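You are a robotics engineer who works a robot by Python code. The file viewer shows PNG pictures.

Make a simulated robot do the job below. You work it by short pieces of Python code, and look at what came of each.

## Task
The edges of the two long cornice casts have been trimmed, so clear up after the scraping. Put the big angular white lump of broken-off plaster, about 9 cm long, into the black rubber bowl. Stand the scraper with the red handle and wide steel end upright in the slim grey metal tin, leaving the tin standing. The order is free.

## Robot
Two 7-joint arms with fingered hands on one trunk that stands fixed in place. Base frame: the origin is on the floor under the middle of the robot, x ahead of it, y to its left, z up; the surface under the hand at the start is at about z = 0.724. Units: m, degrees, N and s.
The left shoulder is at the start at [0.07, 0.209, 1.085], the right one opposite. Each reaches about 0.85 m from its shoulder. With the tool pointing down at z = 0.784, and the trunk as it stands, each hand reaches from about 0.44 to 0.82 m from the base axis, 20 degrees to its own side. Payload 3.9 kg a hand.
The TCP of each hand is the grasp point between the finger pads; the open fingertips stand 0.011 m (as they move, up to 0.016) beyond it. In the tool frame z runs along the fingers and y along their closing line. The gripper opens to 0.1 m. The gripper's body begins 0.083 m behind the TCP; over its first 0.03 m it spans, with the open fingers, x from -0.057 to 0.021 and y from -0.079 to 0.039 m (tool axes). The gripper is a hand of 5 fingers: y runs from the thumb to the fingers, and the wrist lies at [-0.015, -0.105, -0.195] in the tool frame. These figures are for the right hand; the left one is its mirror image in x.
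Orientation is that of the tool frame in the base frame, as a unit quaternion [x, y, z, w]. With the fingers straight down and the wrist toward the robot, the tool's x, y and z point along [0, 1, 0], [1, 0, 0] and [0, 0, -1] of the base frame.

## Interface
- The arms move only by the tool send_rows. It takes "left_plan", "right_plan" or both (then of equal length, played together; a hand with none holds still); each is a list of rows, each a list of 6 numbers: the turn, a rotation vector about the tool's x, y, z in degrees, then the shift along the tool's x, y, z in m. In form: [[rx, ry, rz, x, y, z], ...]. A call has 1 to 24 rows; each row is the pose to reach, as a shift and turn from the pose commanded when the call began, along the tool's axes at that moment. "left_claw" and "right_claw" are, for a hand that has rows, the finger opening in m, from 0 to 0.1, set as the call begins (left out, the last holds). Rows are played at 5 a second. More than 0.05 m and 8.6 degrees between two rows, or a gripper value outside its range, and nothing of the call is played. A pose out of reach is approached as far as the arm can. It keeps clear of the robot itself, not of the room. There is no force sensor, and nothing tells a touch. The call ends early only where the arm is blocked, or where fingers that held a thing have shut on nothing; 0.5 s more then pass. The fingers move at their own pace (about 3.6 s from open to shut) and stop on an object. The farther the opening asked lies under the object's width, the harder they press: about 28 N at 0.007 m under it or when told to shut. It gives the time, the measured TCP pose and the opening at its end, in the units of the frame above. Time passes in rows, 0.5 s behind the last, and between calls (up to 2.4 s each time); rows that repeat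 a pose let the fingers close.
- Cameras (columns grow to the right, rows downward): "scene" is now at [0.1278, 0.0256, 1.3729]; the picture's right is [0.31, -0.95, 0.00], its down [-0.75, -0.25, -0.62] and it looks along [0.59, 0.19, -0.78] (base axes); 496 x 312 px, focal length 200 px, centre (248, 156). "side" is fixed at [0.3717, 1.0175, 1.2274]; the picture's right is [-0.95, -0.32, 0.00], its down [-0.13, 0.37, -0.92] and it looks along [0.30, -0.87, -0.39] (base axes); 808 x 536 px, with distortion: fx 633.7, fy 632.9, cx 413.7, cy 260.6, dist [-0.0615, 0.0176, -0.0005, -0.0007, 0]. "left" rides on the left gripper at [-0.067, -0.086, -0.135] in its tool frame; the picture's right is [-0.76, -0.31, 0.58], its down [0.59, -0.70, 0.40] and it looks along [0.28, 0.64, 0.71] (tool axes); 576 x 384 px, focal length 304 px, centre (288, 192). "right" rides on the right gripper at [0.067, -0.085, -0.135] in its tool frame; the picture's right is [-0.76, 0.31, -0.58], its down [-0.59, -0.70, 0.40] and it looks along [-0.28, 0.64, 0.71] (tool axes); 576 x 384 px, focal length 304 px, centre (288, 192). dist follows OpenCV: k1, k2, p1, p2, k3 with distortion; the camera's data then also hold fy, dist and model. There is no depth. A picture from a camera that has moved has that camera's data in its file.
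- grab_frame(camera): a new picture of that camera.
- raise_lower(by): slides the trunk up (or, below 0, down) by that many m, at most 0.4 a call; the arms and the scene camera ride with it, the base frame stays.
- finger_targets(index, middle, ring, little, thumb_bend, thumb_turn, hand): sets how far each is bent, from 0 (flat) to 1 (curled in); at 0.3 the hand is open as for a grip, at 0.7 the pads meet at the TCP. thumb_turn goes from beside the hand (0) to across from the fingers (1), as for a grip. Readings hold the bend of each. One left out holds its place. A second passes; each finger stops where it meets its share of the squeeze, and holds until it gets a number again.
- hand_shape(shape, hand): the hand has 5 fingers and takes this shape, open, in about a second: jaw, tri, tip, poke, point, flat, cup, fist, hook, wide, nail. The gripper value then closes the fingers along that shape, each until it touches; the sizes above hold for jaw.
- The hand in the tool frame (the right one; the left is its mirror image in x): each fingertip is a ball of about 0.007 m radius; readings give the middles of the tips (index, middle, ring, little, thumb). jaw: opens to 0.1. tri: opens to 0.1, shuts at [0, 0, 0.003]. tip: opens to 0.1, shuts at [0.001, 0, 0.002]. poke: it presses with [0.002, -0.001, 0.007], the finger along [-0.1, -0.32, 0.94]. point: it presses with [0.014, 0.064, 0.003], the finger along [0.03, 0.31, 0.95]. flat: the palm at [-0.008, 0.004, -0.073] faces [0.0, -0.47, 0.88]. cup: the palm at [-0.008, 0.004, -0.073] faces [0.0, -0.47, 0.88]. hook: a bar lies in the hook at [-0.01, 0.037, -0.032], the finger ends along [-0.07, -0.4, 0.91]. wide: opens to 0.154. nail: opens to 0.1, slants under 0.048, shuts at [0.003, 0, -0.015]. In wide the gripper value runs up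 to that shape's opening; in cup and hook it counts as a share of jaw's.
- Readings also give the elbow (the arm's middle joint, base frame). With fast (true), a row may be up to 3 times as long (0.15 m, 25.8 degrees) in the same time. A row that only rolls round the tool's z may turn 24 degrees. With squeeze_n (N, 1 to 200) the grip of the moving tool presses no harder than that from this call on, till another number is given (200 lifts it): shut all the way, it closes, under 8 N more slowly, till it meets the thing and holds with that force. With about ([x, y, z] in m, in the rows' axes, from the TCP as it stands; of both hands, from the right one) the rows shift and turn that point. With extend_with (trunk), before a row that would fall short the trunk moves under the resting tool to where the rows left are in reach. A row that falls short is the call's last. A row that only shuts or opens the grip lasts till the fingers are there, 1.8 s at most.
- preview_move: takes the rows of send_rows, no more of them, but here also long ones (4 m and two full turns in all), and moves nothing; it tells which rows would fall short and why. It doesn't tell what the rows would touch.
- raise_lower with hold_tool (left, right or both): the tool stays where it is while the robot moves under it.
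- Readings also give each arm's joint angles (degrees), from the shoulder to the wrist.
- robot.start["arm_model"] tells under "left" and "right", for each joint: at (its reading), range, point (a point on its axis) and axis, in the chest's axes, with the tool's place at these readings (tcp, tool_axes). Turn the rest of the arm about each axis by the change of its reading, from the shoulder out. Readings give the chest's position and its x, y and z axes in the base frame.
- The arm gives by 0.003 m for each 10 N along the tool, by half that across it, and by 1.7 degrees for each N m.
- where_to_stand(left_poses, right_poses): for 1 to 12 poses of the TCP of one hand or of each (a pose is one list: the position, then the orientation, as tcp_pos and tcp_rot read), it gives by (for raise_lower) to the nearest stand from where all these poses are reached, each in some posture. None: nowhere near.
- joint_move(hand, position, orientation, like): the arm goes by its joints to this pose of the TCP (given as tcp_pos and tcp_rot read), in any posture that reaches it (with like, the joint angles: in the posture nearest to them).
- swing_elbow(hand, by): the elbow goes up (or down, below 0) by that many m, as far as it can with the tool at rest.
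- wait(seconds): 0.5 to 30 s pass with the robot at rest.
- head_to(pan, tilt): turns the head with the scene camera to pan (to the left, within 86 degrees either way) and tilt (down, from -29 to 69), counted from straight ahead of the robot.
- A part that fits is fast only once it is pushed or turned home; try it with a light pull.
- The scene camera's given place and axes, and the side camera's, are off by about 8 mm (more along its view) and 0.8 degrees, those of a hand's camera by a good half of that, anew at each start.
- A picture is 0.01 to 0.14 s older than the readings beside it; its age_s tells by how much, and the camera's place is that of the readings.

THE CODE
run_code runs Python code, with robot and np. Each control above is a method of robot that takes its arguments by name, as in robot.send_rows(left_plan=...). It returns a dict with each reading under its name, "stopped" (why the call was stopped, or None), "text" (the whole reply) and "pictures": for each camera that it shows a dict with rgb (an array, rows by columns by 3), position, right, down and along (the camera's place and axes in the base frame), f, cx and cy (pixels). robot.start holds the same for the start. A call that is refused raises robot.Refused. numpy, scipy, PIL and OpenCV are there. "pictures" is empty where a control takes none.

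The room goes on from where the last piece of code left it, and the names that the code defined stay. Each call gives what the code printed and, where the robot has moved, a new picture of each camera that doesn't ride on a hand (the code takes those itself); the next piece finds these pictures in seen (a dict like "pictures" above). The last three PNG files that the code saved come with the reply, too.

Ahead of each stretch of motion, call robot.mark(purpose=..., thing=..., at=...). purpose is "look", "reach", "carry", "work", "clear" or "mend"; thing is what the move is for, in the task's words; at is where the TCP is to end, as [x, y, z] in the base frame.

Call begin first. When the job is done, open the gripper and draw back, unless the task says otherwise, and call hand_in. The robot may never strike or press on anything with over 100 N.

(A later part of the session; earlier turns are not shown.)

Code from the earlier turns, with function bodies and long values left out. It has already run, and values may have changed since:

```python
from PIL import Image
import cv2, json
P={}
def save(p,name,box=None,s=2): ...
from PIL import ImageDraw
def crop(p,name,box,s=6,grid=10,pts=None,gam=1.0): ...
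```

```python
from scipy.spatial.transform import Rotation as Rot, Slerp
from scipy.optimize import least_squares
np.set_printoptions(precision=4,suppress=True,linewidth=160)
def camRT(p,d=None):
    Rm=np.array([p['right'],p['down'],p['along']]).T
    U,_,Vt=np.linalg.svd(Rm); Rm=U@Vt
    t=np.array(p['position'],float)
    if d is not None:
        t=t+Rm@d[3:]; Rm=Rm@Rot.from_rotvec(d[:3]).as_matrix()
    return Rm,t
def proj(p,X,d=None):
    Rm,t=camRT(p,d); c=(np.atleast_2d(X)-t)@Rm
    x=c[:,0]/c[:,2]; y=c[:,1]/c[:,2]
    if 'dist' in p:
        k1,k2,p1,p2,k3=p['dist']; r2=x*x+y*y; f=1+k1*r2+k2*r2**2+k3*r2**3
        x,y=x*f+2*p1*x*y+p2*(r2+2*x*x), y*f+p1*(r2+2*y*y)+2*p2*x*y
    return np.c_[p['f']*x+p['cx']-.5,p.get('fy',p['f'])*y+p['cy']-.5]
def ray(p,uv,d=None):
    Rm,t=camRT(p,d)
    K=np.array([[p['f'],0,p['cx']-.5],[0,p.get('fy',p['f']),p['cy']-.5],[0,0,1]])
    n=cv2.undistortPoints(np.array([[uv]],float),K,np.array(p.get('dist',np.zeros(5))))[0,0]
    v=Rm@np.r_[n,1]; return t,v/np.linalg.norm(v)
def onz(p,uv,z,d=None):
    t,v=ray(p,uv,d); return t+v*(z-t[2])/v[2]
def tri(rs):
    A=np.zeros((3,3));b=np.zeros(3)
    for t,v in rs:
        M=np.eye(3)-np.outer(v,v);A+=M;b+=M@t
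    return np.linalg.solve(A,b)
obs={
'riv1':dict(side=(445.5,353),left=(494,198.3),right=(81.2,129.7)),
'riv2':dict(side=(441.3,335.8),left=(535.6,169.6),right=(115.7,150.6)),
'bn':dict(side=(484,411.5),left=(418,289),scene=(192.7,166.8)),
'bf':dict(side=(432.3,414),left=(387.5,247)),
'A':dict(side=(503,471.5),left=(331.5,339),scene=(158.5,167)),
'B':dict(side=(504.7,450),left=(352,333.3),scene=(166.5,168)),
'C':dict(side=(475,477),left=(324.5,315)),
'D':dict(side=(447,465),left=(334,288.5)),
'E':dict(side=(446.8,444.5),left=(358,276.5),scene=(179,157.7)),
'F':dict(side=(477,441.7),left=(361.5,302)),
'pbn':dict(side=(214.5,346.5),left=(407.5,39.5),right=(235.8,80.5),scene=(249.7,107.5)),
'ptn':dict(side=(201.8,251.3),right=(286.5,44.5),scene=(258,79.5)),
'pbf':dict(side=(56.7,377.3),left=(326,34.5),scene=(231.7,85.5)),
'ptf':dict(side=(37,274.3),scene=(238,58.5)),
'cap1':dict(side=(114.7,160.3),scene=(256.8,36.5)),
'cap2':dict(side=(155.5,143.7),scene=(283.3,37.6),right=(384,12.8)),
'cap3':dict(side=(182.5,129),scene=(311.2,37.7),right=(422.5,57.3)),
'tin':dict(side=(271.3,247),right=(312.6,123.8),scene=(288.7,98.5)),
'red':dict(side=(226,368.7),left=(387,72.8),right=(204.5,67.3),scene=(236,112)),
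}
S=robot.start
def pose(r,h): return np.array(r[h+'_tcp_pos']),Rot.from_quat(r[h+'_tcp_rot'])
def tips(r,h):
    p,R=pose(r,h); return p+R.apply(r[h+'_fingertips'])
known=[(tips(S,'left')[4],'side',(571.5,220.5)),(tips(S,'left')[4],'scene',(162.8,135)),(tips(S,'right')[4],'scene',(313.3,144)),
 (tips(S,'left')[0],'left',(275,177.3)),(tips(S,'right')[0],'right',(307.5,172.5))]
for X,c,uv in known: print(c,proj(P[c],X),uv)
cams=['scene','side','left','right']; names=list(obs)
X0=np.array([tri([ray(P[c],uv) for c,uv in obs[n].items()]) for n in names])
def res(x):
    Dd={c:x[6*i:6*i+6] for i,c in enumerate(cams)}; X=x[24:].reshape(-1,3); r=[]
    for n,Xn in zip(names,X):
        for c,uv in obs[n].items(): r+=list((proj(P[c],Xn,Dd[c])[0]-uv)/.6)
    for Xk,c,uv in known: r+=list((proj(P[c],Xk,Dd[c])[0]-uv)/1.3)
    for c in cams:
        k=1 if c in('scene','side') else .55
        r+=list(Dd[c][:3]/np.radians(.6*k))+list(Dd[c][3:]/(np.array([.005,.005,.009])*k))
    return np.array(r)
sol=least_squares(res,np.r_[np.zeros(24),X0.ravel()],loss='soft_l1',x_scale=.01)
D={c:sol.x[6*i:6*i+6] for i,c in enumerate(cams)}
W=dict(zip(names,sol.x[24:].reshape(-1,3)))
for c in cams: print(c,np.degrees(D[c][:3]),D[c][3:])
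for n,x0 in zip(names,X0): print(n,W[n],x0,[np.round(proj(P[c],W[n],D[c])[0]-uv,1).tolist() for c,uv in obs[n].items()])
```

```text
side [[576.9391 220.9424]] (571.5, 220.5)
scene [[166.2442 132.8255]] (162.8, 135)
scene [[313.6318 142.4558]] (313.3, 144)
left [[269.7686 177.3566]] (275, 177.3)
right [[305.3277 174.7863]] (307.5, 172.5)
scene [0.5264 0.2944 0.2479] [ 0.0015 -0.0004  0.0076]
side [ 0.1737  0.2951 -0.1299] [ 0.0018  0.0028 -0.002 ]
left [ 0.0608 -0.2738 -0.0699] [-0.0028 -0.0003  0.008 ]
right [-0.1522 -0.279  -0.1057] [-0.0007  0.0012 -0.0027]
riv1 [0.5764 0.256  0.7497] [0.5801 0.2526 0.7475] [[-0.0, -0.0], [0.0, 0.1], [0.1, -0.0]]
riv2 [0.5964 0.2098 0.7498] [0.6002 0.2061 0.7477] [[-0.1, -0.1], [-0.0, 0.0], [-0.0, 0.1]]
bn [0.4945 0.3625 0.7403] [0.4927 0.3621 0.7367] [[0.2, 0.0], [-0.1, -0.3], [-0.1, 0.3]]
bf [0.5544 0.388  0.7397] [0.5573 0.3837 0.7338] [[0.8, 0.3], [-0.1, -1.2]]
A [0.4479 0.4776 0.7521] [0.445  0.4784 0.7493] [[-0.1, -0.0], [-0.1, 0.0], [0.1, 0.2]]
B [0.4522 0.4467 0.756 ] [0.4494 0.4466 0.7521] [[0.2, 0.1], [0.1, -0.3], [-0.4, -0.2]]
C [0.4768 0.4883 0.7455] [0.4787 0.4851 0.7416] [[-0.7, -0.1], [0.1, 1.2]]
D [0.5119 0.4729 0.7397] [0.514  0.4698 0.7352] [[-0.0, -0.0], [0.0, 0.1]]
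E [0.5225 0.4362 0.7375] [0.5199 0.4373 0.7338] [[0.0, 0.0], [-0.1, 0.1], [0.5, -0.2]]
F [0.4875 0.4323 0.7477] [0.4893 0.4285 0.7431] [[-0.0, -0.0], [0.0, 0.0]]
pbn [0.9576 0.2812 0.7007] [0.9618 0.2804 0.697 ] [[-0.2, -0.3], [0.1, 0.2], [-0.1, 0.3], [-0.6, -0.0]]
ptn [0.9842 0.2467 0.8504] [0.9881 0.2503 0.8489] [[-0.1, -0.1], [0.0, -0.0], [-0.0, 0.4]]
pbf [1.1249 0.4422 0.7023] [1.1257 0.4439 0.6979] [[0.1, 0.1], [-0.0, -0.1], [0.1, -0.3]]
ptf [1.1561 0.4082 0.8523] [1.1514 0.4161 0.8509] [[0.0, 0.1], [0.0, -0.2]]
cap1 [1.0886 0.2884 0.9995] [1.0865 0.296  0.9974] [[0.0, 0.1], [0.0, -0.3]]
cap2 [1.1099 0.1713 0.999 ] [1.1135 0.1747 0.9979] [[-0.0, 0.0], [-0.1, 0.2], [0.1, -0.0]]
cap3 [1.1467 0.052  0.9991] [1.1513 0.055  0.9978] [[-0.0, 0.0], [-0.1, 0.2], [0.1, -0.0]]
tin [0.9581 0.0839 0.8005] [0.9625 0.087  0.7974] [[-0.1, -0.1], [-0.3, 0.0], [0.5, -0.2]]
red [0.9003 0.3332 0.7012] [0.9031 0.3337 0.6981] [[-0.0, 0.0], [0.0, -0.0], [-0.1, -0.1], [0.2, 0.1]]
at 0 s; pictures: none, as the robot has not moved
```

```python
def circ(c,r,n=60):
    a=np.linspace(0,2*np.pi,n,endpoint=False); return np.c_[c[0]+r*np.cos(a),c[1]+r*np.sin(a),np.full(n,c[2])]
def fitcirc(o,x0):
    def f(x):
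        return [ (np.linalg.norm(onz(P[c],uv,x[2],D[c])[:2]-x[:2])-x[3]) for c,L in o.items() for uv in L]
    s=least_squares(f,x0,x_scale=.01); return s.x,np.abs(s.fun).max()
tinr=fitcirc(dict(side=[(251.3,249),(291,245.5),(272,240),(270,254.7)],right=[(299.5,117),(306,109),(325.7,130),(319,138.7),(318.5,116),(306,131.5)]),[.958,.084,.8,.036])
bowlr=fitcirc(dict(side=[(161.5,417),(281.7,398),(235,373),(208,442.5),(180,390),(260,430),(270,381),(175,436)],left=[(302,105.7),(320.5,126),(284,170.7),(259,148),(275,120),(308,156)],scene=[(175.5,109),(204.7,106),(191,98.3),(189,116.3)]),[.75,.5,.78,.07])
print(tinr,bowlr)
for n,uv,z in [('butt',(561,153),.749),('neck',(474,213),.749),('nL',(468,208),.749),('nR',(480.5,220),.749),('wL',(536,157),.749),('wR',(548,175),.749),('bL',(549,150),.749),('bR',(567,162),.749),
  ('b1',(387.5,247),.74),('b2',(418,289),.74),('b3',(405,233),.74),('b4',(437,275),.74)]:
    print(n,onz(P['left'],uv,z,D['left']))
for uv in [(432.3,414),(484,411.5),(431.5,402),(480,400)]: print(onz(P['side'],uv,.74,D['side']))
x=tinr[0]
crop(P['side'],'a.png',(240,225,310,315),10,pts=proj(P['side'],np.r_[circ(x,x[3],24),circ([x[0],x[1],.701],x[3],24)],D['side']))
crop(P['right'],'b.png',(265,100,335,170),12,pts=proj(P['right'],np.r_[circ(x,x[3],24),circ([x[0],x[1],.701],x[3],24)],D['right']))
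crop(P['side'],'c.png',(270,110,520,260),5,grid=20)
```

```text
(array([0.96  , 0.0834, 0.7999, 0.037 ]), np.float64(0.0024361646498188005)) (array([0.7738, 0.5108, 0.7844, 0.0679]), np.float64(0.0018836417390437205))
butt [0.6072 0.1834 0.749 ]
neck [0.5657 0.2798 0.749 ]
nL [0.5734 0.2837 0.749 ]
nR [0.5557 0.2762 0.749 ]
wL [0.6114 0.204  0.749 ]
wR [0.5867 0.2024 0.749 ]
bL [0.6149 0.1909 0.749 ]
bR [0.5952 0.1831 0.749 ]
b1 [0.5526 0.388  0.74  ]
b2 [0.4942 0.3625 0.74  ]
b3 [0.5657 0.362  0.74  ]
b4 [0.5064 0.3379 0.74  ]
[0.5554 0.3882 0.74  ]
[0.4948 0.3621 0.74  ]
[0.5639 0.364  0.74  ]
[0.5054 0.3394 0.74  ]
at 0 s; pictures: a.png, b.png, c.png
```

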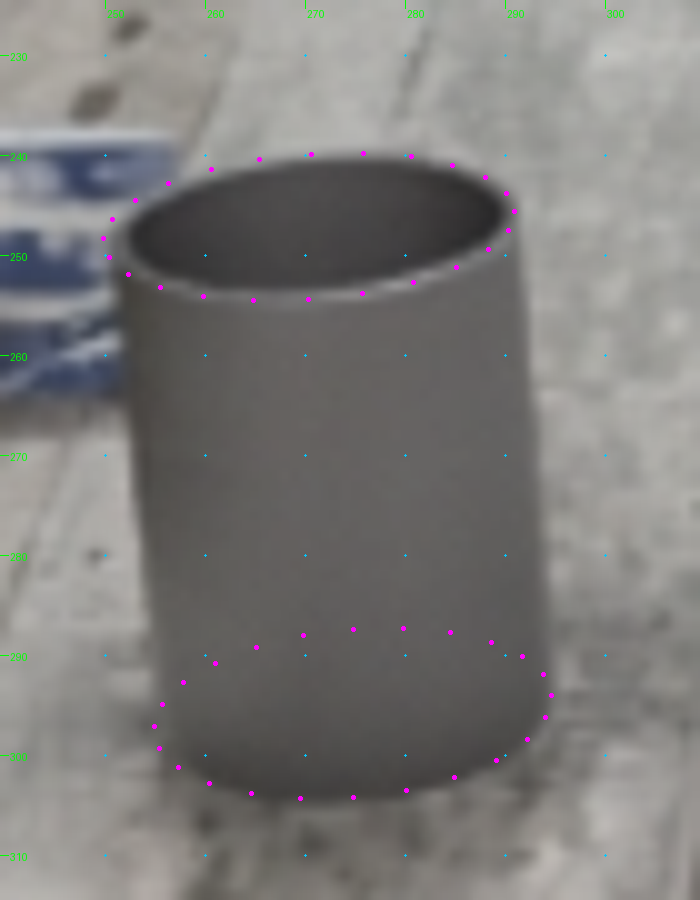

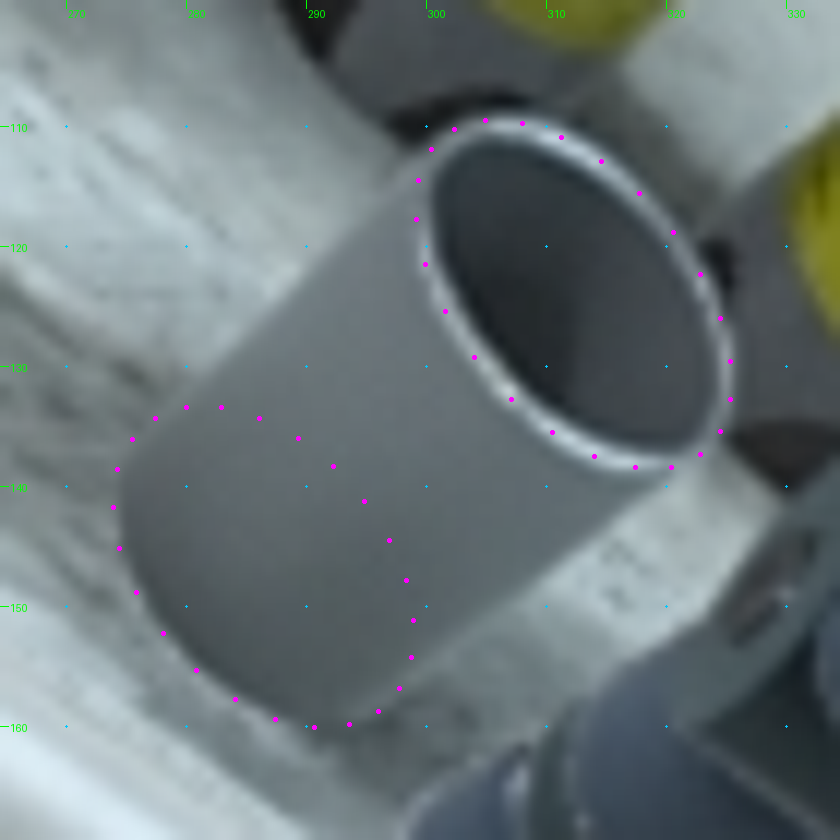

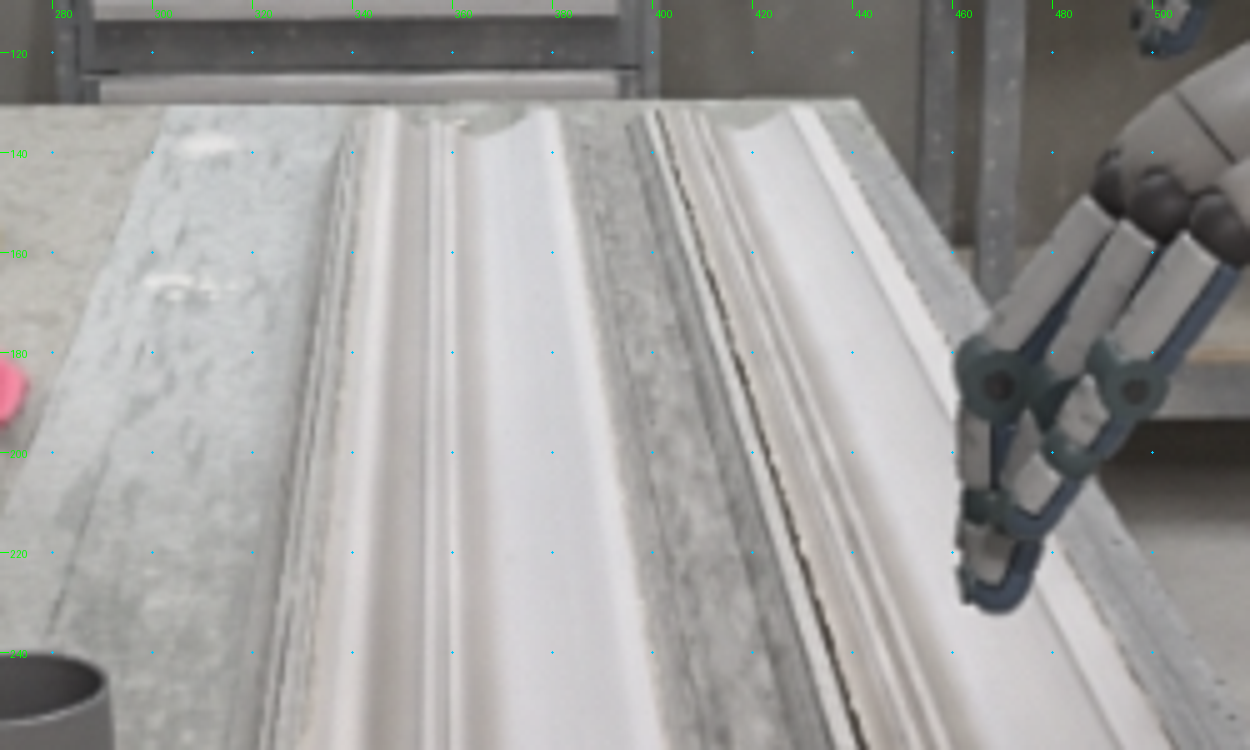

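```python
# direction of the casts
a=onz(P['side'],(511,508),.73,D['side']); b=onz(P['side'],(398,132),.73,D['side'])
U=(a-b)/np.linalg.norm(a-b); V=np.array([U[1],-U[0],0]); print(a,b,U,V,np.degrees(np.arctan2(V[1],V[0])))
O=np.array([.5657,.2798,0])
def ortho(p,d,z,ur=(-.35,.35),vr=(-.25,.3),res=.0005):
    u=np.arange(ur[1],ur[0],-res); v=np.arange(vr[1],vr[0],-res)
    uu,vv=np.meshgrid(u,v); X=O+uu[...,None]*U+vv[...,None]*V; X[...,2]=z
    q=proj(p,X.reshape(-1,3),d).reshape(*uu.shape,2).astype(np.float32)
    return cv2.remap(p['rgb'],q[...,0],q[...,1],cv2.INTER_CUBIC)
ims=[ortho(P[c],D[c],.73,vr=(-.08,.08)) for c in ['left','right','side','scene']]
Image.fromarray(np.vstack(ims)).save('a.png')
def g(im):
    im=im.mean(2).astype(np.float32); return cv2.GaussianBlur(im,(0,0),3)-cv2.GaussianBlur(im,(0,0),14)
for c1,c2,ur in [('left','side',(.115,.165)),('left','right',(-.125,-.11)),('right','side',(-.3,-.13)),('right','scene',(-.3,-.13))]:
    out=[]
    for z in np.arange(.69,.751,.004):
        A=g(ortho(P[c1],D[c1],z,ur,(-.02,.035)));B=g(ortho(P[c2],D[c2],z,ur,(-.02,.035)))
        out.append((round(z,3),round(float(np.corrcoef(A.ravel(),B.ravel())[0,1]),2)))
    print(c1,c2,[(float(a),b) for a,b in out])
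ims=[ortho(P[c],D[c],.70,vr=(-.08,.08)) for c in ['left','right','side','scene']]
Image.fromarray(np.vstack(ims)).save('b.png')
```

```text
[0.4323 0.505  0.73  ] [ 1.2226 -1.3207  0.73  ] [-0.3972  0.9177  0.    ] [0.9177 0.3972 0.    ] 23.40462788441747
left side [(0.69, 0.09), (0.694, 0.23), (0.698, 0.31), (0.702, 0.22), (0.706, -0.02), (0.71, -0.01), (0.714, 0.14), (0.718, 0.21), (0.722, 0.24), (0.726, 0.27), (0.73, 0.15), (0.734, 0.06), (0.738, 0.12), (0.742, -0.02), (0.746, -0.01), (0.75, -0.06)]
left right [(0.69, -0.11), (0.694, -0.23), (0.698, -0.38), (0.702, -0.23), (0.706, -0.15), (0.71, -0.11), (0.714, -0.08), (0.718, -0.08), (0.722, -0.05), (0.726, 0.0), (0.73, 0.08), (0.734, 0.11), (0.738, 0.12), (0.742, 0.1), (0.746, 0.34), (0.75, 0.35)]
right side [(0.69, -0.15), (0.694, -0.16), (0.698, -0.12), (0.702, -0.08), (0.706, -0.09), (0.71, -0.05), (0.714, 0.06), (0.718, 0.12), (0.722, 0.26), (0.726, 0.46), (0.73, 0.46), (0.734, 0.05), (0.738, 0.11), (0.742, 0.3), (0.746, 0.25), (0.75, 0.15)]
right scene [(0.69, 0.06), (0.694, -0.15), (0.698, -0.43), (0.702, -0.49), (0.706, -0.54), (0.71, -0.47), (0.714, -0.04), (0.718, 0.31), (0.722, 0.34), (0.726, 0.69), (0.73, 0.78), (0.734, 0.74), (0.738, 0.65), (0.742, 0.62), (0.746, 0.62), (0.75, 0.49)]
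at 0 s; pictures: a.png, b.png
```

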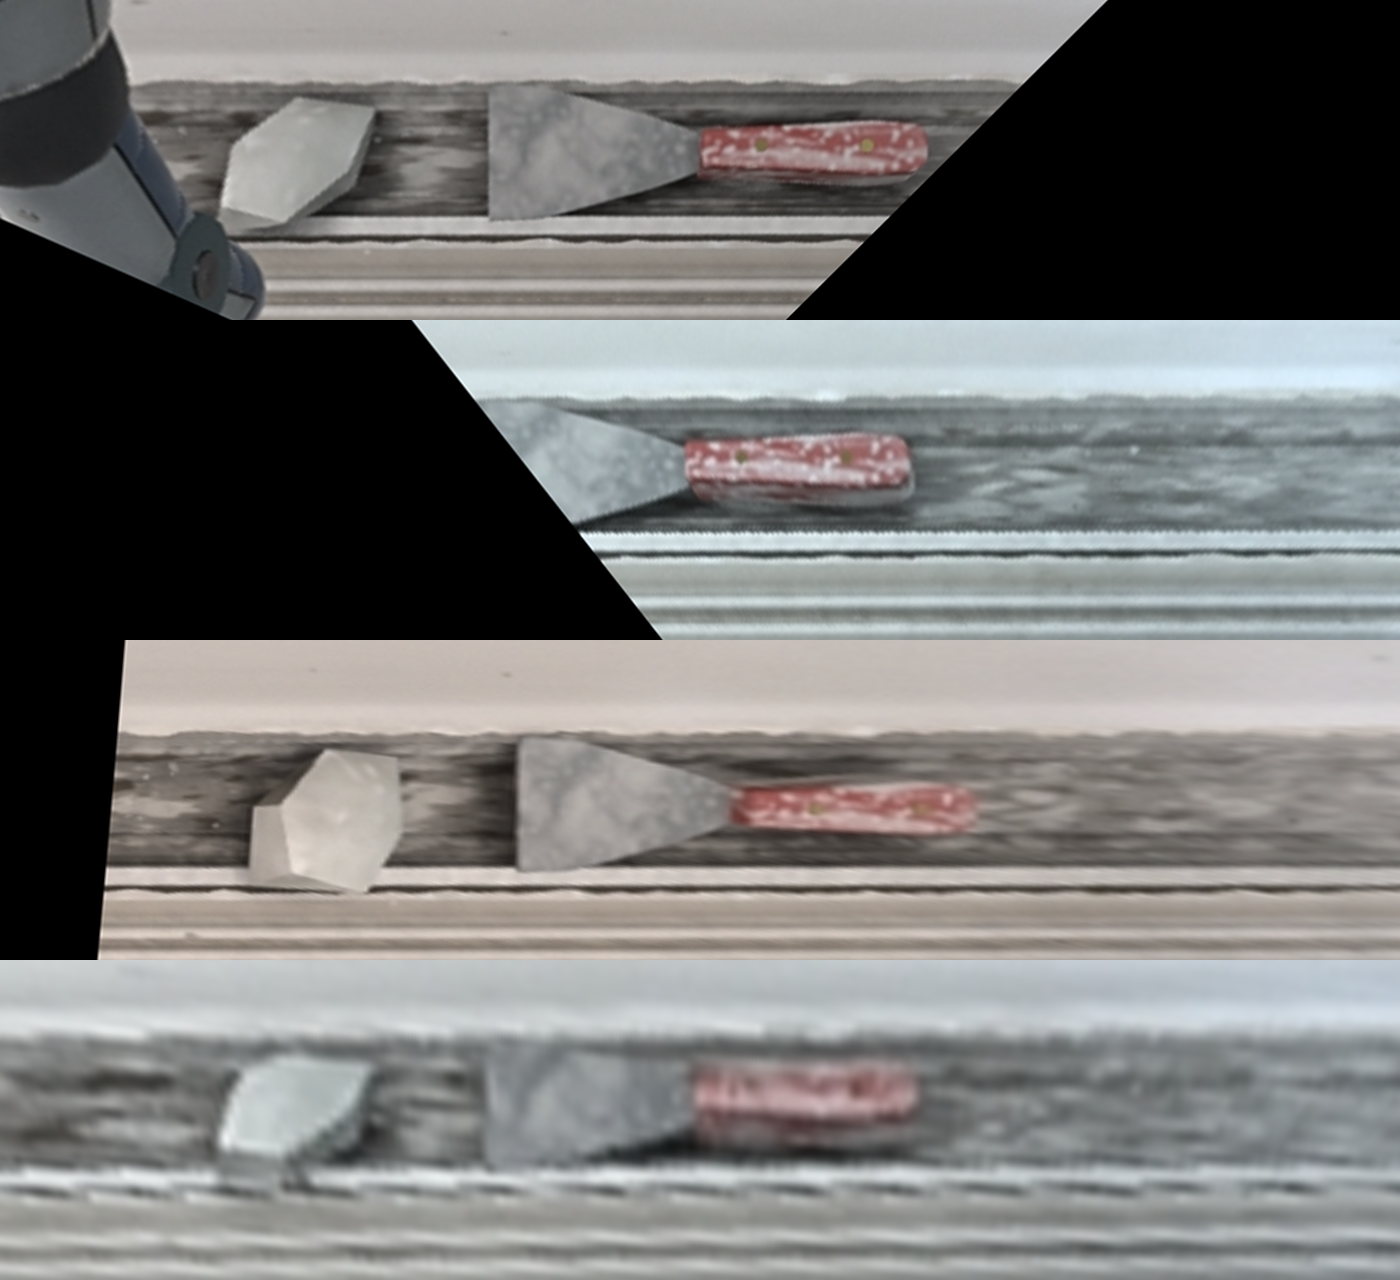

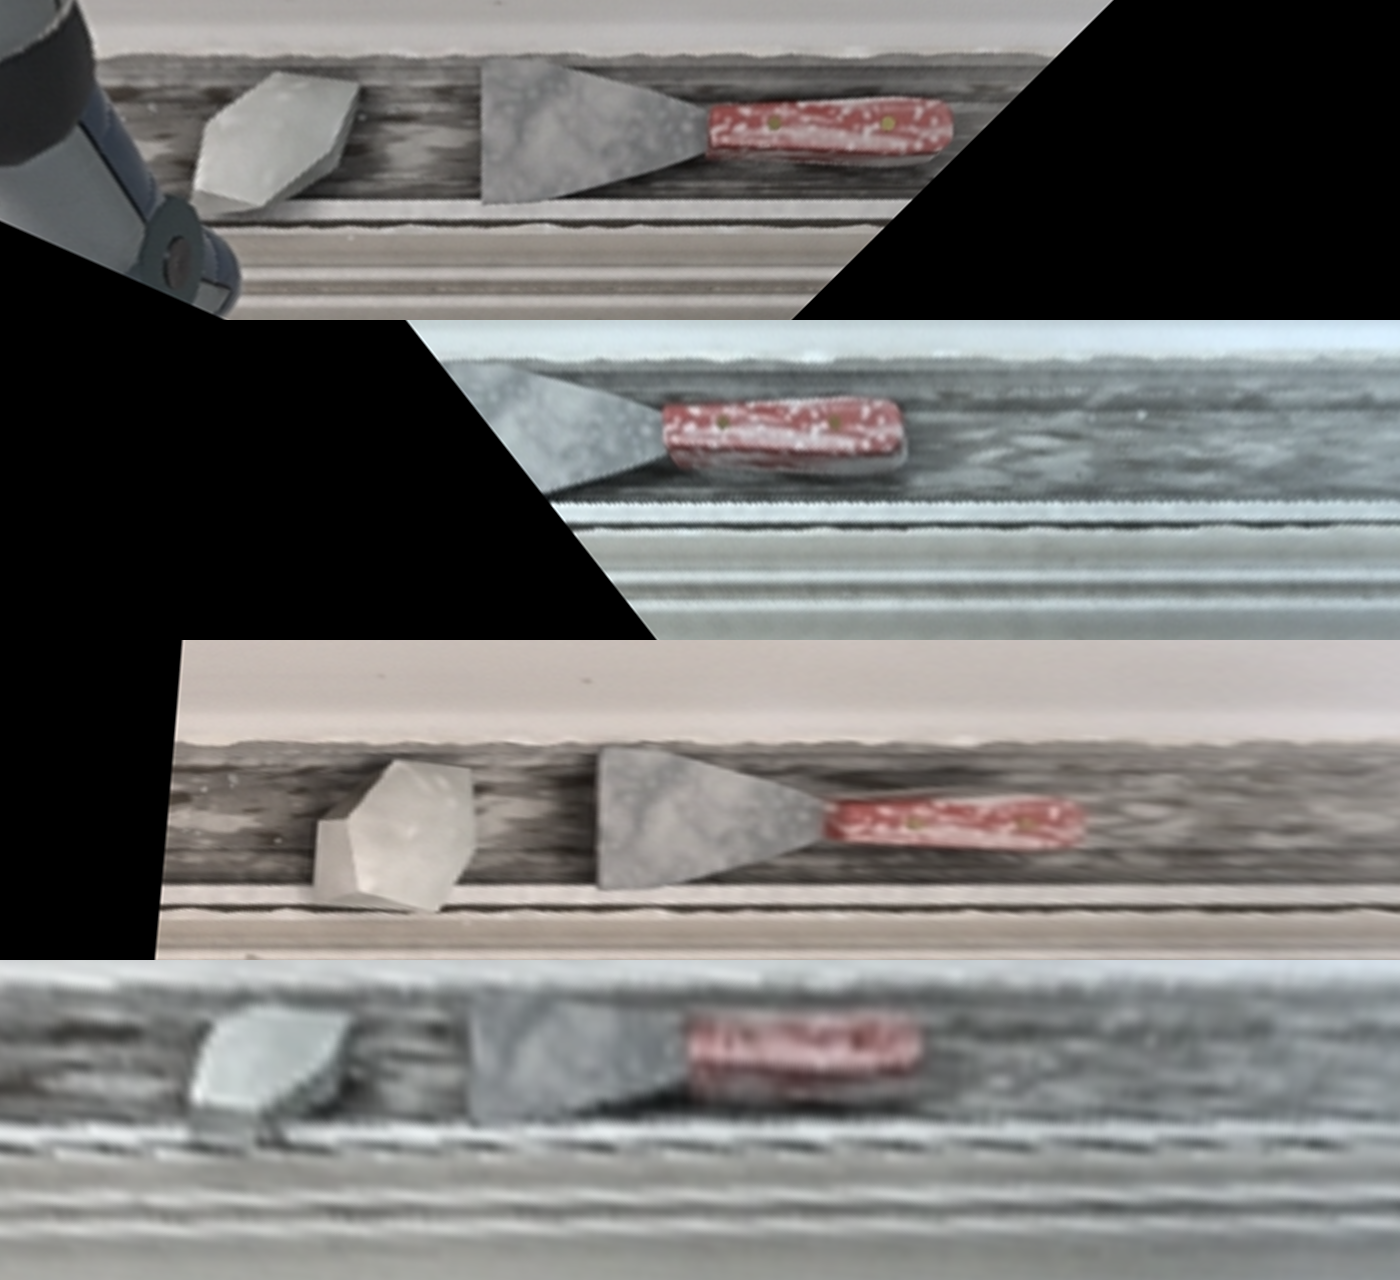

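```python
AM=S['arm_model']
def fk(h,q,chest=np.array([0,0,1.085])):
    m=AM[h]; Rc=np.eye(3); tc=np.zeros(3); pts=[]
    for i in range(7):
        p=np.array(m['point'][i]); a=np.array(m['axis'][i]); a=a/np.linalg.norm(a)
        pts.append(Rc@p+tc+chest)
        Ri=Rot.from_rotvec(a*np.radians(q[i]-m['at'][i])).as_matrix()
        tc=Rc@(p-Ri@p)+tc; Rc=Rc@Ri
    return Rc@np.array(m['tcp'])+tc+chest,Rot.from_matrix(Rc@np.array(m['tool_axes']).T),np.array(pts)
for e in [2,5,10,15,20,25,30,40]:
    q=list(AM['left']['at']); q[3]=e; p,R,pts=fk('left',q)
    print(e,np.linalg.norm(pts[5]-pts[1]),R.inv().apply(p-pts[5]),np.linalg.norm(p-pts[5]))
def axes(x=None,y=None,z=None):
    n=lambda v:np.array(v,float)/np.linalg.norm(v)
    if x is None: z=n(z); x=n(np.cross(y,z)); y=np.cross(z,x)
    elif y is None: x=n(x); y=n(np.cross(z,x)); z=np.cross(x,y)
    else: x=n(x); z=n(np.cross(x,y)); y=np.cross(z,x)
    return Rot.from_matrix(np.array([x,y,z]).T)
def az(a): return np.array([np.cos(np.radians(a)),np.sin(np.radians(a)),0])
TIN=np.array([.959,.0836,.80]); SH=np.array([.07,.2087,0]); dT=(TIN-SH)*[1,1,0]; print(np.linalg.norm(dT)); aT=np.degrees(np.arctan2(dT[1],dT[0])); print(aT)
Rt=axes(x=[0,0,-1],z=az(aT-26))
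for d in [.80,.82,.83,.835,.84,.845,.85,.86,.9]:
    p=SH+d*az(aT)+[0,0,.9]
    r=robot.where_to_stand(left_poses=[list(p)+list(Rt.as_quat())]); print(d,r['text'])
for c,uv in [('side',(477,485.3)),('side',(511,485)),('left',(366,305.5)),('left',(353,338)),('left',(332,345))]: print(c,uv,onz(P[c],uv,.729,D[c]))
```

```text
2 0.6258763275087319 [-0.015   0.1052  0.1949] 0.22198101270153725
5 0.6269318945227831 [-0.015   0.1052  0.1949] 0.22198101270153714
10 0.6277418512573429 [-0.015   0.1052  0.1949] 0.22198101270153703
15 0.6273639951092389 [-0.015   0.1052  0.1949] 0.2219810127015372
20 0.6257990582550983 [-0.015   0.1052  0.1949] 0.22198101270153714
25 0.6230500734258405 [-0.015   0.1052  0.1949] 0.22198101270153722
30 0.6191223692644156 [-0.015   0.1052  0.1949] 0.22198101270153714
40 0.6077635450925382 [-0.015   0.1052  0.1949] 0.22198101270153714
0.8977588818831034
-8.010061278473087
0.8 by: -0.2
0.82 by: None
0.83 by: None
0.835 by: None
0.84 by: None
0.845 by: None
0.85 by: None
0.86 by: None
0.9 by: None
side (477, 485.3) [0.4745 0.4822 0.729 ]
side (511, 485) [0.439  0.4698 0.729 ]
left (366, 305.5) [0.4859 0.4343 0.729 ]
left (353, 338) [0.449  0.4584 0.729 ]
left (332, 345) [0.4428 0.4898 0.729 ]
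at 0 s; pictures: scene, side
```

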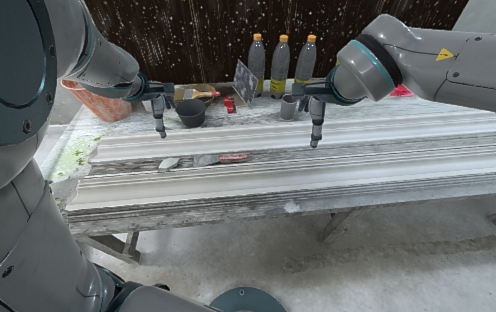

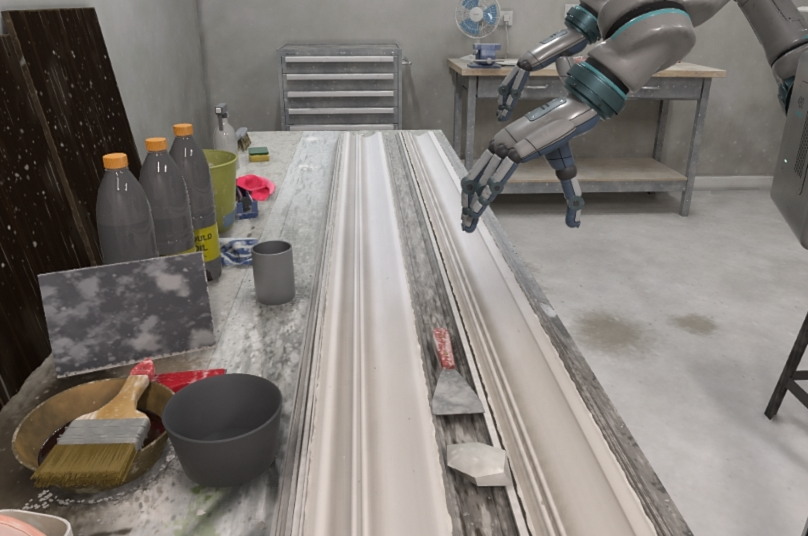

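```python
def row(p0,R0,p,R): return list(map(float,np.r_[np.degrees((R0.inv()*R).as_rotvec()),R0.inv().apply(p-p0)]))
p0,R0=pose(S,'left')
for d in [.80,.82,.83,.84,.845,.85,.87]:
    p=SH+d*az(aT)+[0,0,1.085]
    r=robot.preview_move(left_plan=[row(p0,R0,SH+.72*az(aT)+[0,0,1.085],Rt),row(p0,R0,p,Rt)]); print(d,r['text'])
```

```text
0.8 left hand would fall short: row 1, 2 (row 1: the arm would meet the robot's body; short by 0.13 m and 30.0 degrees; another posture of the arm reaches the last pose; with extend_with the robot looks for a place from which the rows are in reach)
left fingertips at the last pose, as now bent (base frame): [[0.892, 0.141, 1.093], [0.897, 0.141, 1.076], [0.894, 0.144, 1.059], [0.874, 0.152, 1.044], [0.831, 0.046, 1.086]]
0.82 left hand would fall short: row 1, 2 (row 1: the arm would meet the robot's body; short by 0.13 m and 30.0 degrees; another posture of the arm reaches the last pose; with extend_with the robot looks for a place from which the rows are in reach)
left fingertips at the last pose, as now bent (base frame): [[0.912, 0.138, 1.093], [0.917, 0.138, 1.076], [0.914, 0.141, 1.059], [0.894, 0.149, 1.044], [0.851, 0.043, 1.086]]
0.83 left hand would fall short: row 1, 2 (row 1: the arm would meet the robot's body; short by 0.13 m and 30.0 degrees; another posture of the arm reaches the last pose; with extend_with the robot looks for a place from which the rows are in reach)
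left fingertips at the last pose, as now bent (base frame): [[0.922, 0.137, 1.093], [0.926, 0.136, 1.076], [0.924, 0.139, 1.059], [0.904, 0.148, 1.044], [0.861, 0.042, 1.086]]
0.84 left hand would fall short: row 1, 2 (row 1: the arm would meet the robot's body; short by 0.13 m and 30.0 degrees; another posture of the arm reaches the last pose; with extend_with the robot looks for a place from which the rows are in reach)
left fingertips at the last pose, as now bent (base frame): [[0.932, 0.136, 1.093], [0.936, 0.135, 1.076], [0.934, 0.138, 1.059], [0.914, 0.147, 1.044], [0.871, 0.04, 1.086]]
0.845 left hand would fall short: row 1, 2 (row 1: the arm would meet the robot's body; short by 0.13 m and 30.0 degrees; another posture of the arm reaches the last pose; with extend_with the robot looks for a place from which the rows are in reach)
left fingertips at the last pose, as now bent (base frame): [[0.937, 0.135, 1.093], [0.941, 0.134, 1.076], [0.939, 0.137, 1.059], [0.919, 0.146, 1.044], [0.876, 0.04, 1.086]]
0.85 left hand would fall short: row 1, 2 (row 1: the arm would meet the robot's body; short by 0.13 m and 30.0 degrees; another posture of the arm reaches the last pose; with extend_with the robot looks for a place from which the rows are in reach)
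left fingertips at the last pose, as now bent (base frame): [[0.942, 0.134, 1.093], [0.946, 0.134, 1.076], [0.944, 0.137, 1.059], [0.924, 0.145, 1.044], [0.881, 0.039, 1.086]]
0.87 left hand would fall short: row 1, 2 (row 1: the arm would meet the robot's body; short by 0.13 m and 30.0 degrees; no clear posture reaches the last pose from here; with extend_with the robot looks for a place from which the rows are in reach)
left fingertips at the last pose, as now bent (base frame): [[0.962, 0.131, 1.093], [0.966, 0.131, 1.076], [0.963, 0.134, 1.059], [0.944, 0.142, 1.044], [0.901, 0.036, 1.087]]
at 0 s; pictures: scene, side
```

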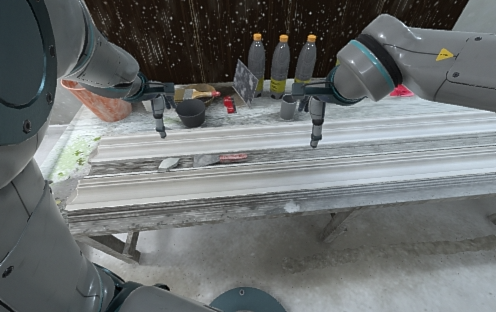

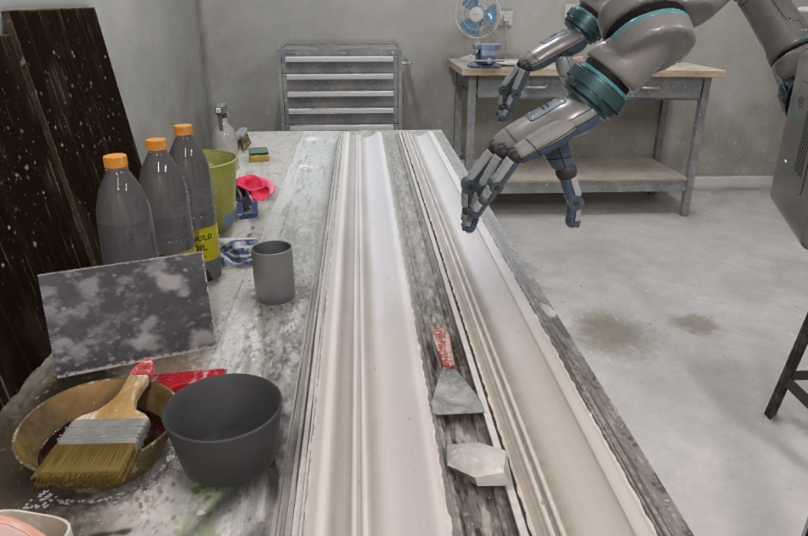

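```python
def ik_all(h,p,R,cz=1.085,sw_list=(0,30,60,90,120,150,180),n=8,seed=0):
    # swivel: 0 = elbow down, 90 = outward, 180 = up
    m=AM[h]; lo,hi=np.array(m['range']).T; ch=np.array([0,0,cz]); rng=np.random.default_rng(seed); out=[]
    sg=1 if h=='left' else -1
    w=p+R.apply([.015*sg,-.1052,-.1949]); s=np.array([.07,.2087*sg,cz]); a=(w-s)/np.linalg.norm(w-s)
    dn=np.array([0,0,-1.])+a*a[2]; dn/=np.linalg.norm(dn); ou=np.cross(a,dn)*sg
    for sw in sw_list:
        def f(q):
            pp,RR,pts=fk(h,q,ch); e=pts[3]-s; ang=np.degrees(np.arctan2(e@ou,e@dn))
            return np.r_[(pp-p)*10,(RR*R.inv()).as_rotvec(),np.radians((ang-sw+180)%360-180)*.3]
        got=[]
        for k in range(n):
            r=least_squares(f,lo+(hi-lo)*(.1+.8*rng.random(7)),bounds=(lo,hi),max_nfev=40)
            if r.cost<1e-5 and not any(np.abs(r.x-g).max()<4 for g in got): got.append(r.x)
        out+= [(sw,np.round(g).astype(int).tolist()) for g in got]
    return np.linalg.norm(w-s),out
LUMP=np.array([.4815,.4585,.74]); BOWL=np.array([.7738,.5108,.7844])
Rl=axes(y=az(65),z=[0,0,-1])
Rb=axes(y=az(25),z=[0,0,-1])*Rot.from_euler('x',-16,degrees=True); print(Rb.as_matrix())
import time;t=time.time()
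for nm,h,p,R,cz in [('lump','left',LUMP,Rl,1.085),('lump','left',LUMP,Rl,.95),('bowl','left',np.r_[BOWL[:2],.76],Rb,.95),('tin','left',SH+.83*az(aT)+[0,0,.92],Rt,.95)]:
    d,o=ik_all(h,p,R,cz,n=5); print(nm,cz,d); [print('  ',x) for x in o]
print(time.time()-t)
```

```text
[[-0.4226  0.8712  0.2498]
 [ 0.9063  0.4062  0.1165]
 [ 0.      0.2756 -0.9613]]
lump 1.085 0.4163043350745498
   (90, [22, 79, 139, 108, 7, 96, -110])
   (120, [130, 70, 18, 108, 30, 76, -85])
   (120, [130, 70, 18, 108, -108, -76, 138])
   (150, [136, 44, -3, 108, 48, 53, -63])
   (150, [136, 44, -3, 108, -104, -53, 145])
   (180, [131, 19, -16, 108, -104, -29, 155])
lump 0.95 0.3885965766728562
   (90, [64, 88, 114, 115, 16, 110, -123])
   (90, [69, 88, 109, 115, -93, -109, 128])
   (120, [167, 64, -2, 115, 44, 83, -100])
   (120, [167, 64, -2, 115, -88, -83, 128])
   (150, [162, 37, -12, 115, 69, 55, -84])
   (150, [162, 37, -12, 115, -82, -55, 125])
   (180, [153, 11, -22, 115, -68, -28, 115])
bowl 0.95 0.6115664893458552
   (60, [73, 41, 129, 37, 29, 52, -172])
   (60, [73, 41, 129, 37, -124, -52, 36])
   (90, [86, 44, 92, 37, 54, 44, -162])
   (90, [86, 44, 92, 37, -103, -44, 41])
   (120, [99, 41, 54, 37, 83, 34, -156])
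   (120, [99, 41, 54, 37, -80, -34, 42])
   (150, [107, 33, 21, 37, 120, 24, -160])
   (150, [107, 33, 21, 37, -47, -24, 33])
   (180, [109, 23, -7, 37, 3, -20, 8])
tin 0.95 0.6104375372784466
   (60, [76, 9, 119, 38, -29, 32, -18])
   (90, [86, 12, 89, 38, -17, 34, -1])
   (120, [96, 9, 59, 38, -4, 35, 17])
   (150, [103, 1, 31, 38, 9, 33, 36])
   (180, [106, -9, 2, 38, -143, -29, -110])
   (180, [106, -9, 3, 38, 22, 28, 55])
5.463776350021362
at 0 s; pictures: none, as the robot has not moved
```

```python
def pv(h,L,st=None,full=False):
    p0,R0=pose(st or S,h)
    try: r=robot.preview_move(**{h+'_plan':[row(p0,R0,np.array(p),R) for p,R in L]})
    except robot.Refused as e: print('refused',e); return
    print(r['text'] if full else r['text'].split('\n')[0]); return r
up=np.array([0,0,1.])
r=pv('left',[(LUMP+.1*up,Rl),(LUMP,Rl)],full=True); print(r.keys())
dz=.135*up
L=[(LUMP+.08*up+dz,Rl),(LUMP+dz,Rl),(LUMP+.08*up+dz,Rl),(np.r_[BOWL[:2],.85]+dz,Rb),(np.r_[BOWL[:2],.76]+dz,Rb),(np.r_[BOWL[:2],.85]+dz,Rb)]
pv('left',L)
Rh=axes(x=[0,0,-1],z=az(-45))
L2=L+[(np.array([.68,.15,.99])+dz,Rh),(SH+.83*az(aT)+[0,0,1.02]+dz,Rt),(SH+.843*az(aT)+[0,0,.92]+dz,Rt)]
pv('left',L2)
NECK=np.array([.5662,.2795,.739]); HG=NECK-.065*U
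Rr=axes(y=V,z=-up)
pv('right',[(HG+.08*up,Rr),(HG,Rr)])
pv('right',[(HG+.08*up+dz,Rr),(HG+dz,Rr),(HG+.08*up+dz,Rr),(np.array([.68,.13,.84])+dz,axes(x=up,z=az(45)))])
for nm,h,p,R,cz in [('handle','right',HG,Rr,1.085),('handle','right',HG,Rr,.95),('hand','right',np.array([.68,.13,.85]),axes(x=up,z=az(45)),.95),('hand','left',np.array([.68,.15,.99]),Rh,.95)]:
    d,o=ik_all(h,p,R,cz,n=6); print(nm,cz,d); [print('  ',x) for x in o]
```

```text
every row is in reach
left fingertips at the last pose, as now bent (base frame): [[0.511, 0.505, 0.74], [0.497, 0.514, 0.736], [0.482, 0.522, 0.74], [0.467, 0.525, 0.761], [0.458, 0.405, 0.737]]
dict_keys(['stopped', 'text', 'every row is in reach', 'left fingertips at the last pose, as now bent (base frame)', 'pictures'])
left hand would fall short: row 1 (row 1: the arm would meet the robot's body; short by 0.079 m and 33.0 degrees; another posture of the arm reaches the last pose; with extend_with the robot looks for a place from which the rows are in reach)
left hand would fall short: row 1 (row 1: the arm would meet the robot's body; short by 0.079 m and 33.0 degrees; another posture of the arm reaches the last pose; with extend_with the robot looks for a place from which the rows are in reach)
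every row is in reach
every row is in reach
handle 1.085 0.589992201379668
   (30, [50, -19, 127, 51, -11, 75, -168])
   (60, [62, -13, 104, 51, 12, 70, -154])
   (60, [62, -13, 104, 51, -129, -70, 64])
   (90, [77, -12, 80, 51, -111, -60, 72])
   (90, [77, -12, 80, 51, 37, 60, -140])
   (120, [90, -17, 57, 51, -92, -47, 75])
   (120, [90, -17, 57, 51, 63, 47, -129])
handle 0.95 0.5705425467822944
   (60, [73, -11, 112, 60, 12, 88, -163])
   (90, [89, -8, 89, 60, -98, -75, 73])
   (90, [89, -8, 89, 60, 40, 75, -149])
   (120, [105, -12, 66, 60, -79, -59, 73])
   (120, [105, -12, 66, 60, 69, 59, -139])
   (150, [118, -21, 45, 60, -55, -43, 65])
hand 0.95 0.4972349718962581
   (30, [39, 0, 130, 86, -56, 58, -43])
   (60, [58, 11, 108, 86, -47, 71, -28])
   (90, [81, 13, 82, 86, -36, 79, -11])
   (120, [102, 6, 58, 86, -21, 82, 8])
   (150, [118, -9, 38, 86, -140, -77, -107])
   (150, [118, -9, 38, 86, -3, 77, 30])
hand 0.95 0.3986100915797733
   (60, [50, 50, 142, 112, -3, 53, -51])
   (90, [94, 63, 90, 112, -7, 49, -16])
   (120, [138, 50, 38, 112, -14, 48, 19])
   (150, [152, 27, 14, 112, -22, 50, 53])
   (180, [156, 0, -1, 112, -26, 55, 83])
at 0 s; pictures: scene, side
```

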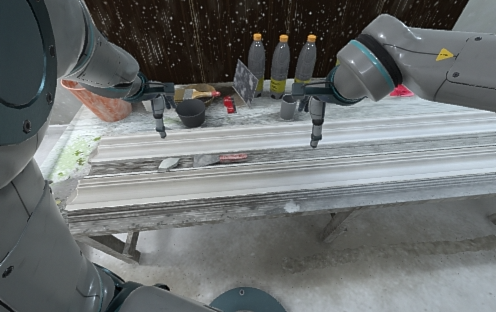

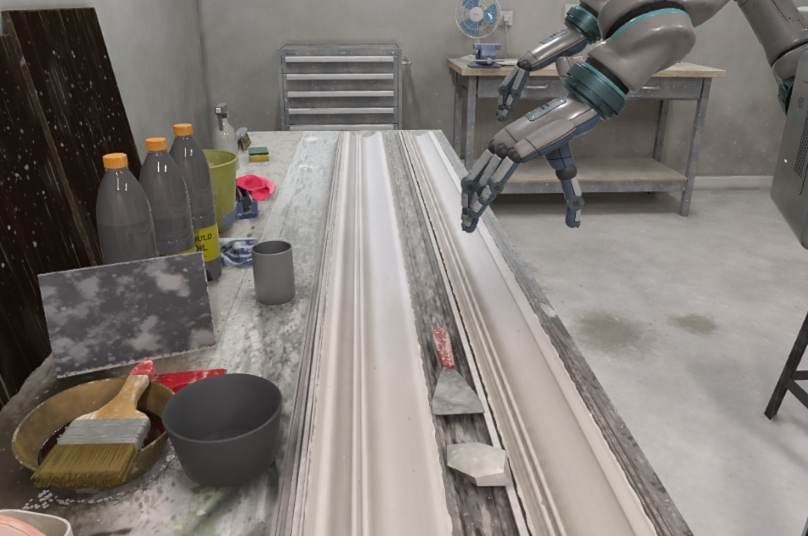

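```python
Rl=axes(y=az(67),z=-up)
pre=LUMP+.085*up
d,o=ik_all('left',pre,Rl,1.085,sw_list=(100,110,120,130),n=6); [print(x) for x in o]
qg=np.array([q for s,q in o if s==120 and q[5]>0][0]); q0=np.array(S['left_joint angles'])
for t in np.linspace(0,1,9):
    p,R,pts=fk('left',q0+(qg-q0)*t); print(p,R.apply([0,0,1]),pts[3])
```

```text
(100, [132, 83, 35, 113, -98, -98, 132])
(100, [132, 83, 35, 113, 22, 98, -108])
(110, [151, 75, 12, 113, 30, 90, -100])
(120, [155, 66, 4, 113, -95, -82, 134])
(120, [155, 66, 4, 113, 39, 82, -93])
(130, [155, 58, -1, 113, -93, -73, 135])
(130, [155, 58, -1, 113, 47, 73, -86])
[0.4685 0.3621 1.0023] [ 0.0021 -0.0006 -1.    ] [0.145  0.1375 1.3556]
[0.4914 0.3736 0.9733] [ 0.0418  0.0116 -0.9991] [0.1565 0.1873 1.3606]
[0.5107 0.3829 0.9472] [ 0.0811  0.026  -0.9964] [0.166  0.2376 1.3567]
[0.5256 0.3919 0.9245] [ 0.115   0.0419 -0.9925] [0.1729 0.2869 1.3442]
[0.5346 0.4022 0.905 ] [ 0.1371  0.058  -0.9889] [0.1763 0.3338 1.3236]
[0.5363 0.415  0.8874] [ 0.1405  0.0708 -0.9875] [0.1758 0.3769 1.2958]
[0.5291 0.4301 0.8701] [ 0.1198  0.0736 -0.9901] [0.1708 0.4148 1.2618]
[0.5119 0.4457 0.8514] [ 0.0733  0.0561 -0.9957] [0.1613 0.4465 1.2228]
[0.4843 0.4589 0.8307] [ 0.0044  0.0062 -1.    ] [0.1472 0.4711 1.1804]
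at 0 s; pictures: none, as the robot has not moved
```

```python
robot.mark(purpose='reach',thing='big angular white lump of plaster',at=[.4815,.4585,.74])
st=robot.joint_move(hand='left',position=list(map(float,pre)),orientation=list(map(float,Rl.as_quat())),like=list(map(float,qg)))
print(st['text'])
def G(c): return robot.grab_frame(camera=c)['pictures'][c]
L1=G('left'); S1=G('side'); st1=st
save(L1,'a.png')
```

```text
t: 3.1
left_tcp_pos: [0.4806, 0.4586, 0.8258]
left_tcp_rot: [0.2, 0.98, 0.001, 0.001]
left_gripper_width: 0.1001
left_shape: jaw
left_bend: [0.3, 0.3, 0.3, 0.3, 0.3, 0.98]
left_fingertips: [[-0.0058, 0.0556, 0.0], [0.0109, 0.0566, 0.0046], [0.0278, 0.0581, -0.0007], [0.0432, 0.0544, -0.0207], [0.0004, -0.0577, 0.003]]
left_joint angles: [155.1, 64.8, 2.4, 113.3, 40.1, 79.9, -91.2]
left_elbow: [0.1497, 0.4699, 1.1851]
right_tcp_pos: [0.5052, 0.0, 1.0518]
right_tcp_rot: [0.576, 0.818, 0.001, 0.001]
right_gripper_width: 0.1
right_shape: jaw
right_bend: [0.3, 0.3, 0.3, 0.3, 0.3, 0.98]
right_fingertips: [[0.0059, 0.0548, 0.0], [-0.0102, 0.0566, 0.0042], [-0.0278, 0.0564, -0.0004], [-0.0432, 0.0531, -0.0208], [-0.0005, -0.0577, 0.0036]]
right_joint angles: [149.2, 28.3, 53.9, 110.3, 92.4, 58.3, -142.5]
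right_elbow: [0.219, -0.3223, 1.3056]
trunk travel left (down, up): [-0.726, 0.114]
chest position: [-0.0, -0.0013, 1.0853]
chest axes: [[1.0, 0.0, 0.0001], [0.0, 1.0, 0.0001], [-0.0001, -0.0001, 1.0]]
head pan, tilt: [18.2, 51.7]
at 3 s; pictures: scene, side, a.png
```

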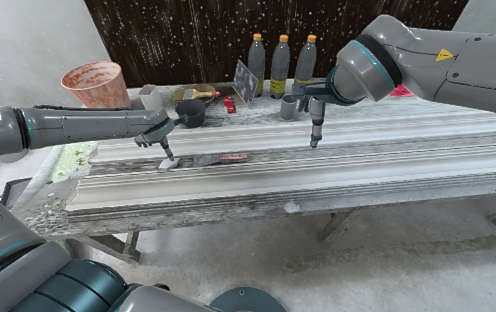

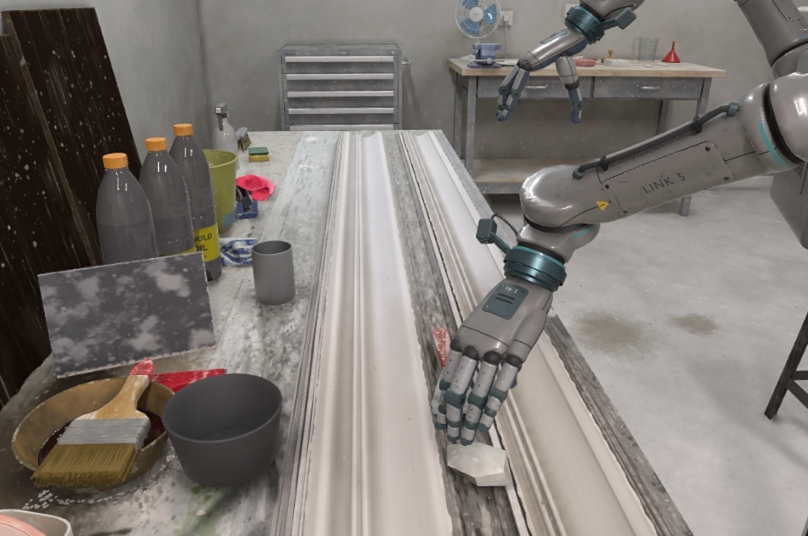

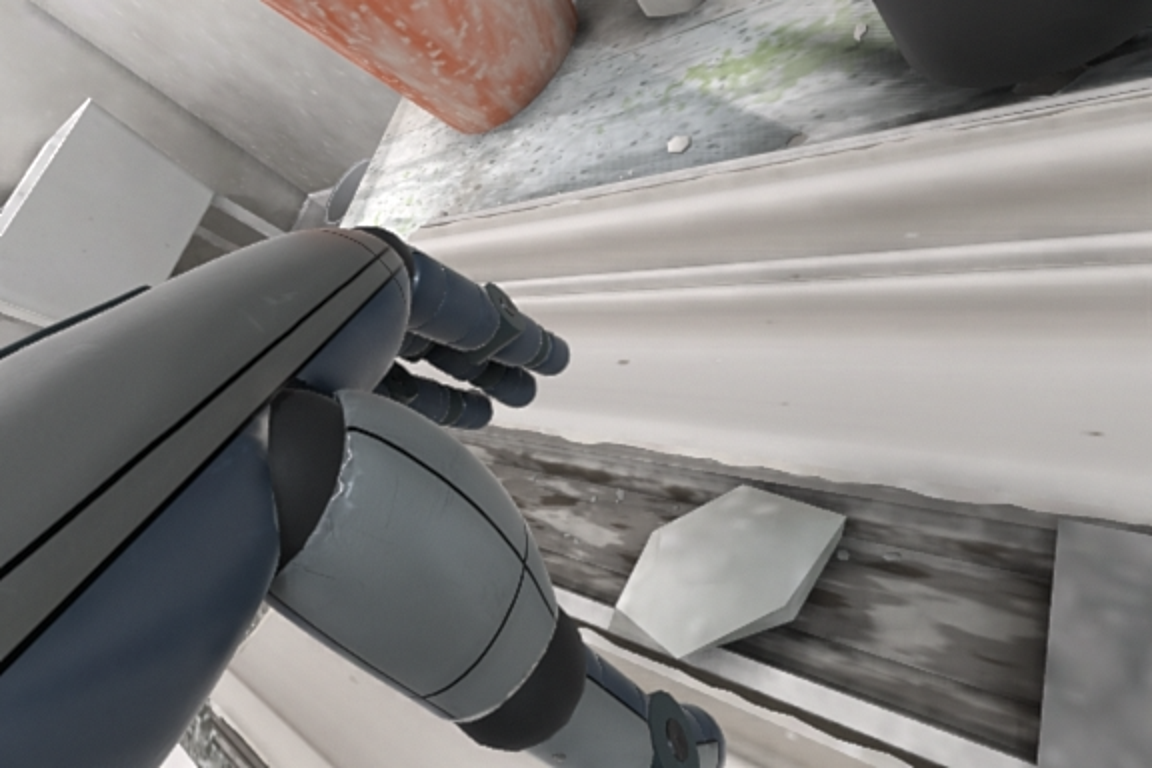

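```python
pts=proj(L1,np.array([W[k] for k in ['A','B','C','D','E','F','bf']]),D['left']); print(pts)
crop(L1,'a.png',(290,225,450,345),8,pts=pts)
print(proj(S1,tips(st,'left'),D['side']),proj(S1,tips(st,'right'),D['side']))
crop(S1,'b.png',(415,340,535,500),7,pts=proj(S1,tips(st,'left'),D['side']))
crop(S1,'c.png',(485,50,600,135),8,pts=proj(S1,tips(st,'right'),D['side']))
```

```text
[[309.5924 300.4002]
 [339.2668 325.4094]
 [326.8756 262.7078]
 [370.6548 238.7815]
 [422.1277 255.286 ]
 [391.9635 298.5829]
 [529.7931 256.5073]]
[[443.8579 421.0661]
 [455.9674 432.1049]
 [468.6981 435.7103]
 [484.7128 423.9106]
 [511.0032 379.8891]] [[503.9039 116.239 ]
 [501.1189 117.0983]
 [499.8166 112.3364]
 [501.1612  98.1951]
 [573.3845 118.4604]]
at 3 s; pictures: a.png, b.png, c.png
```

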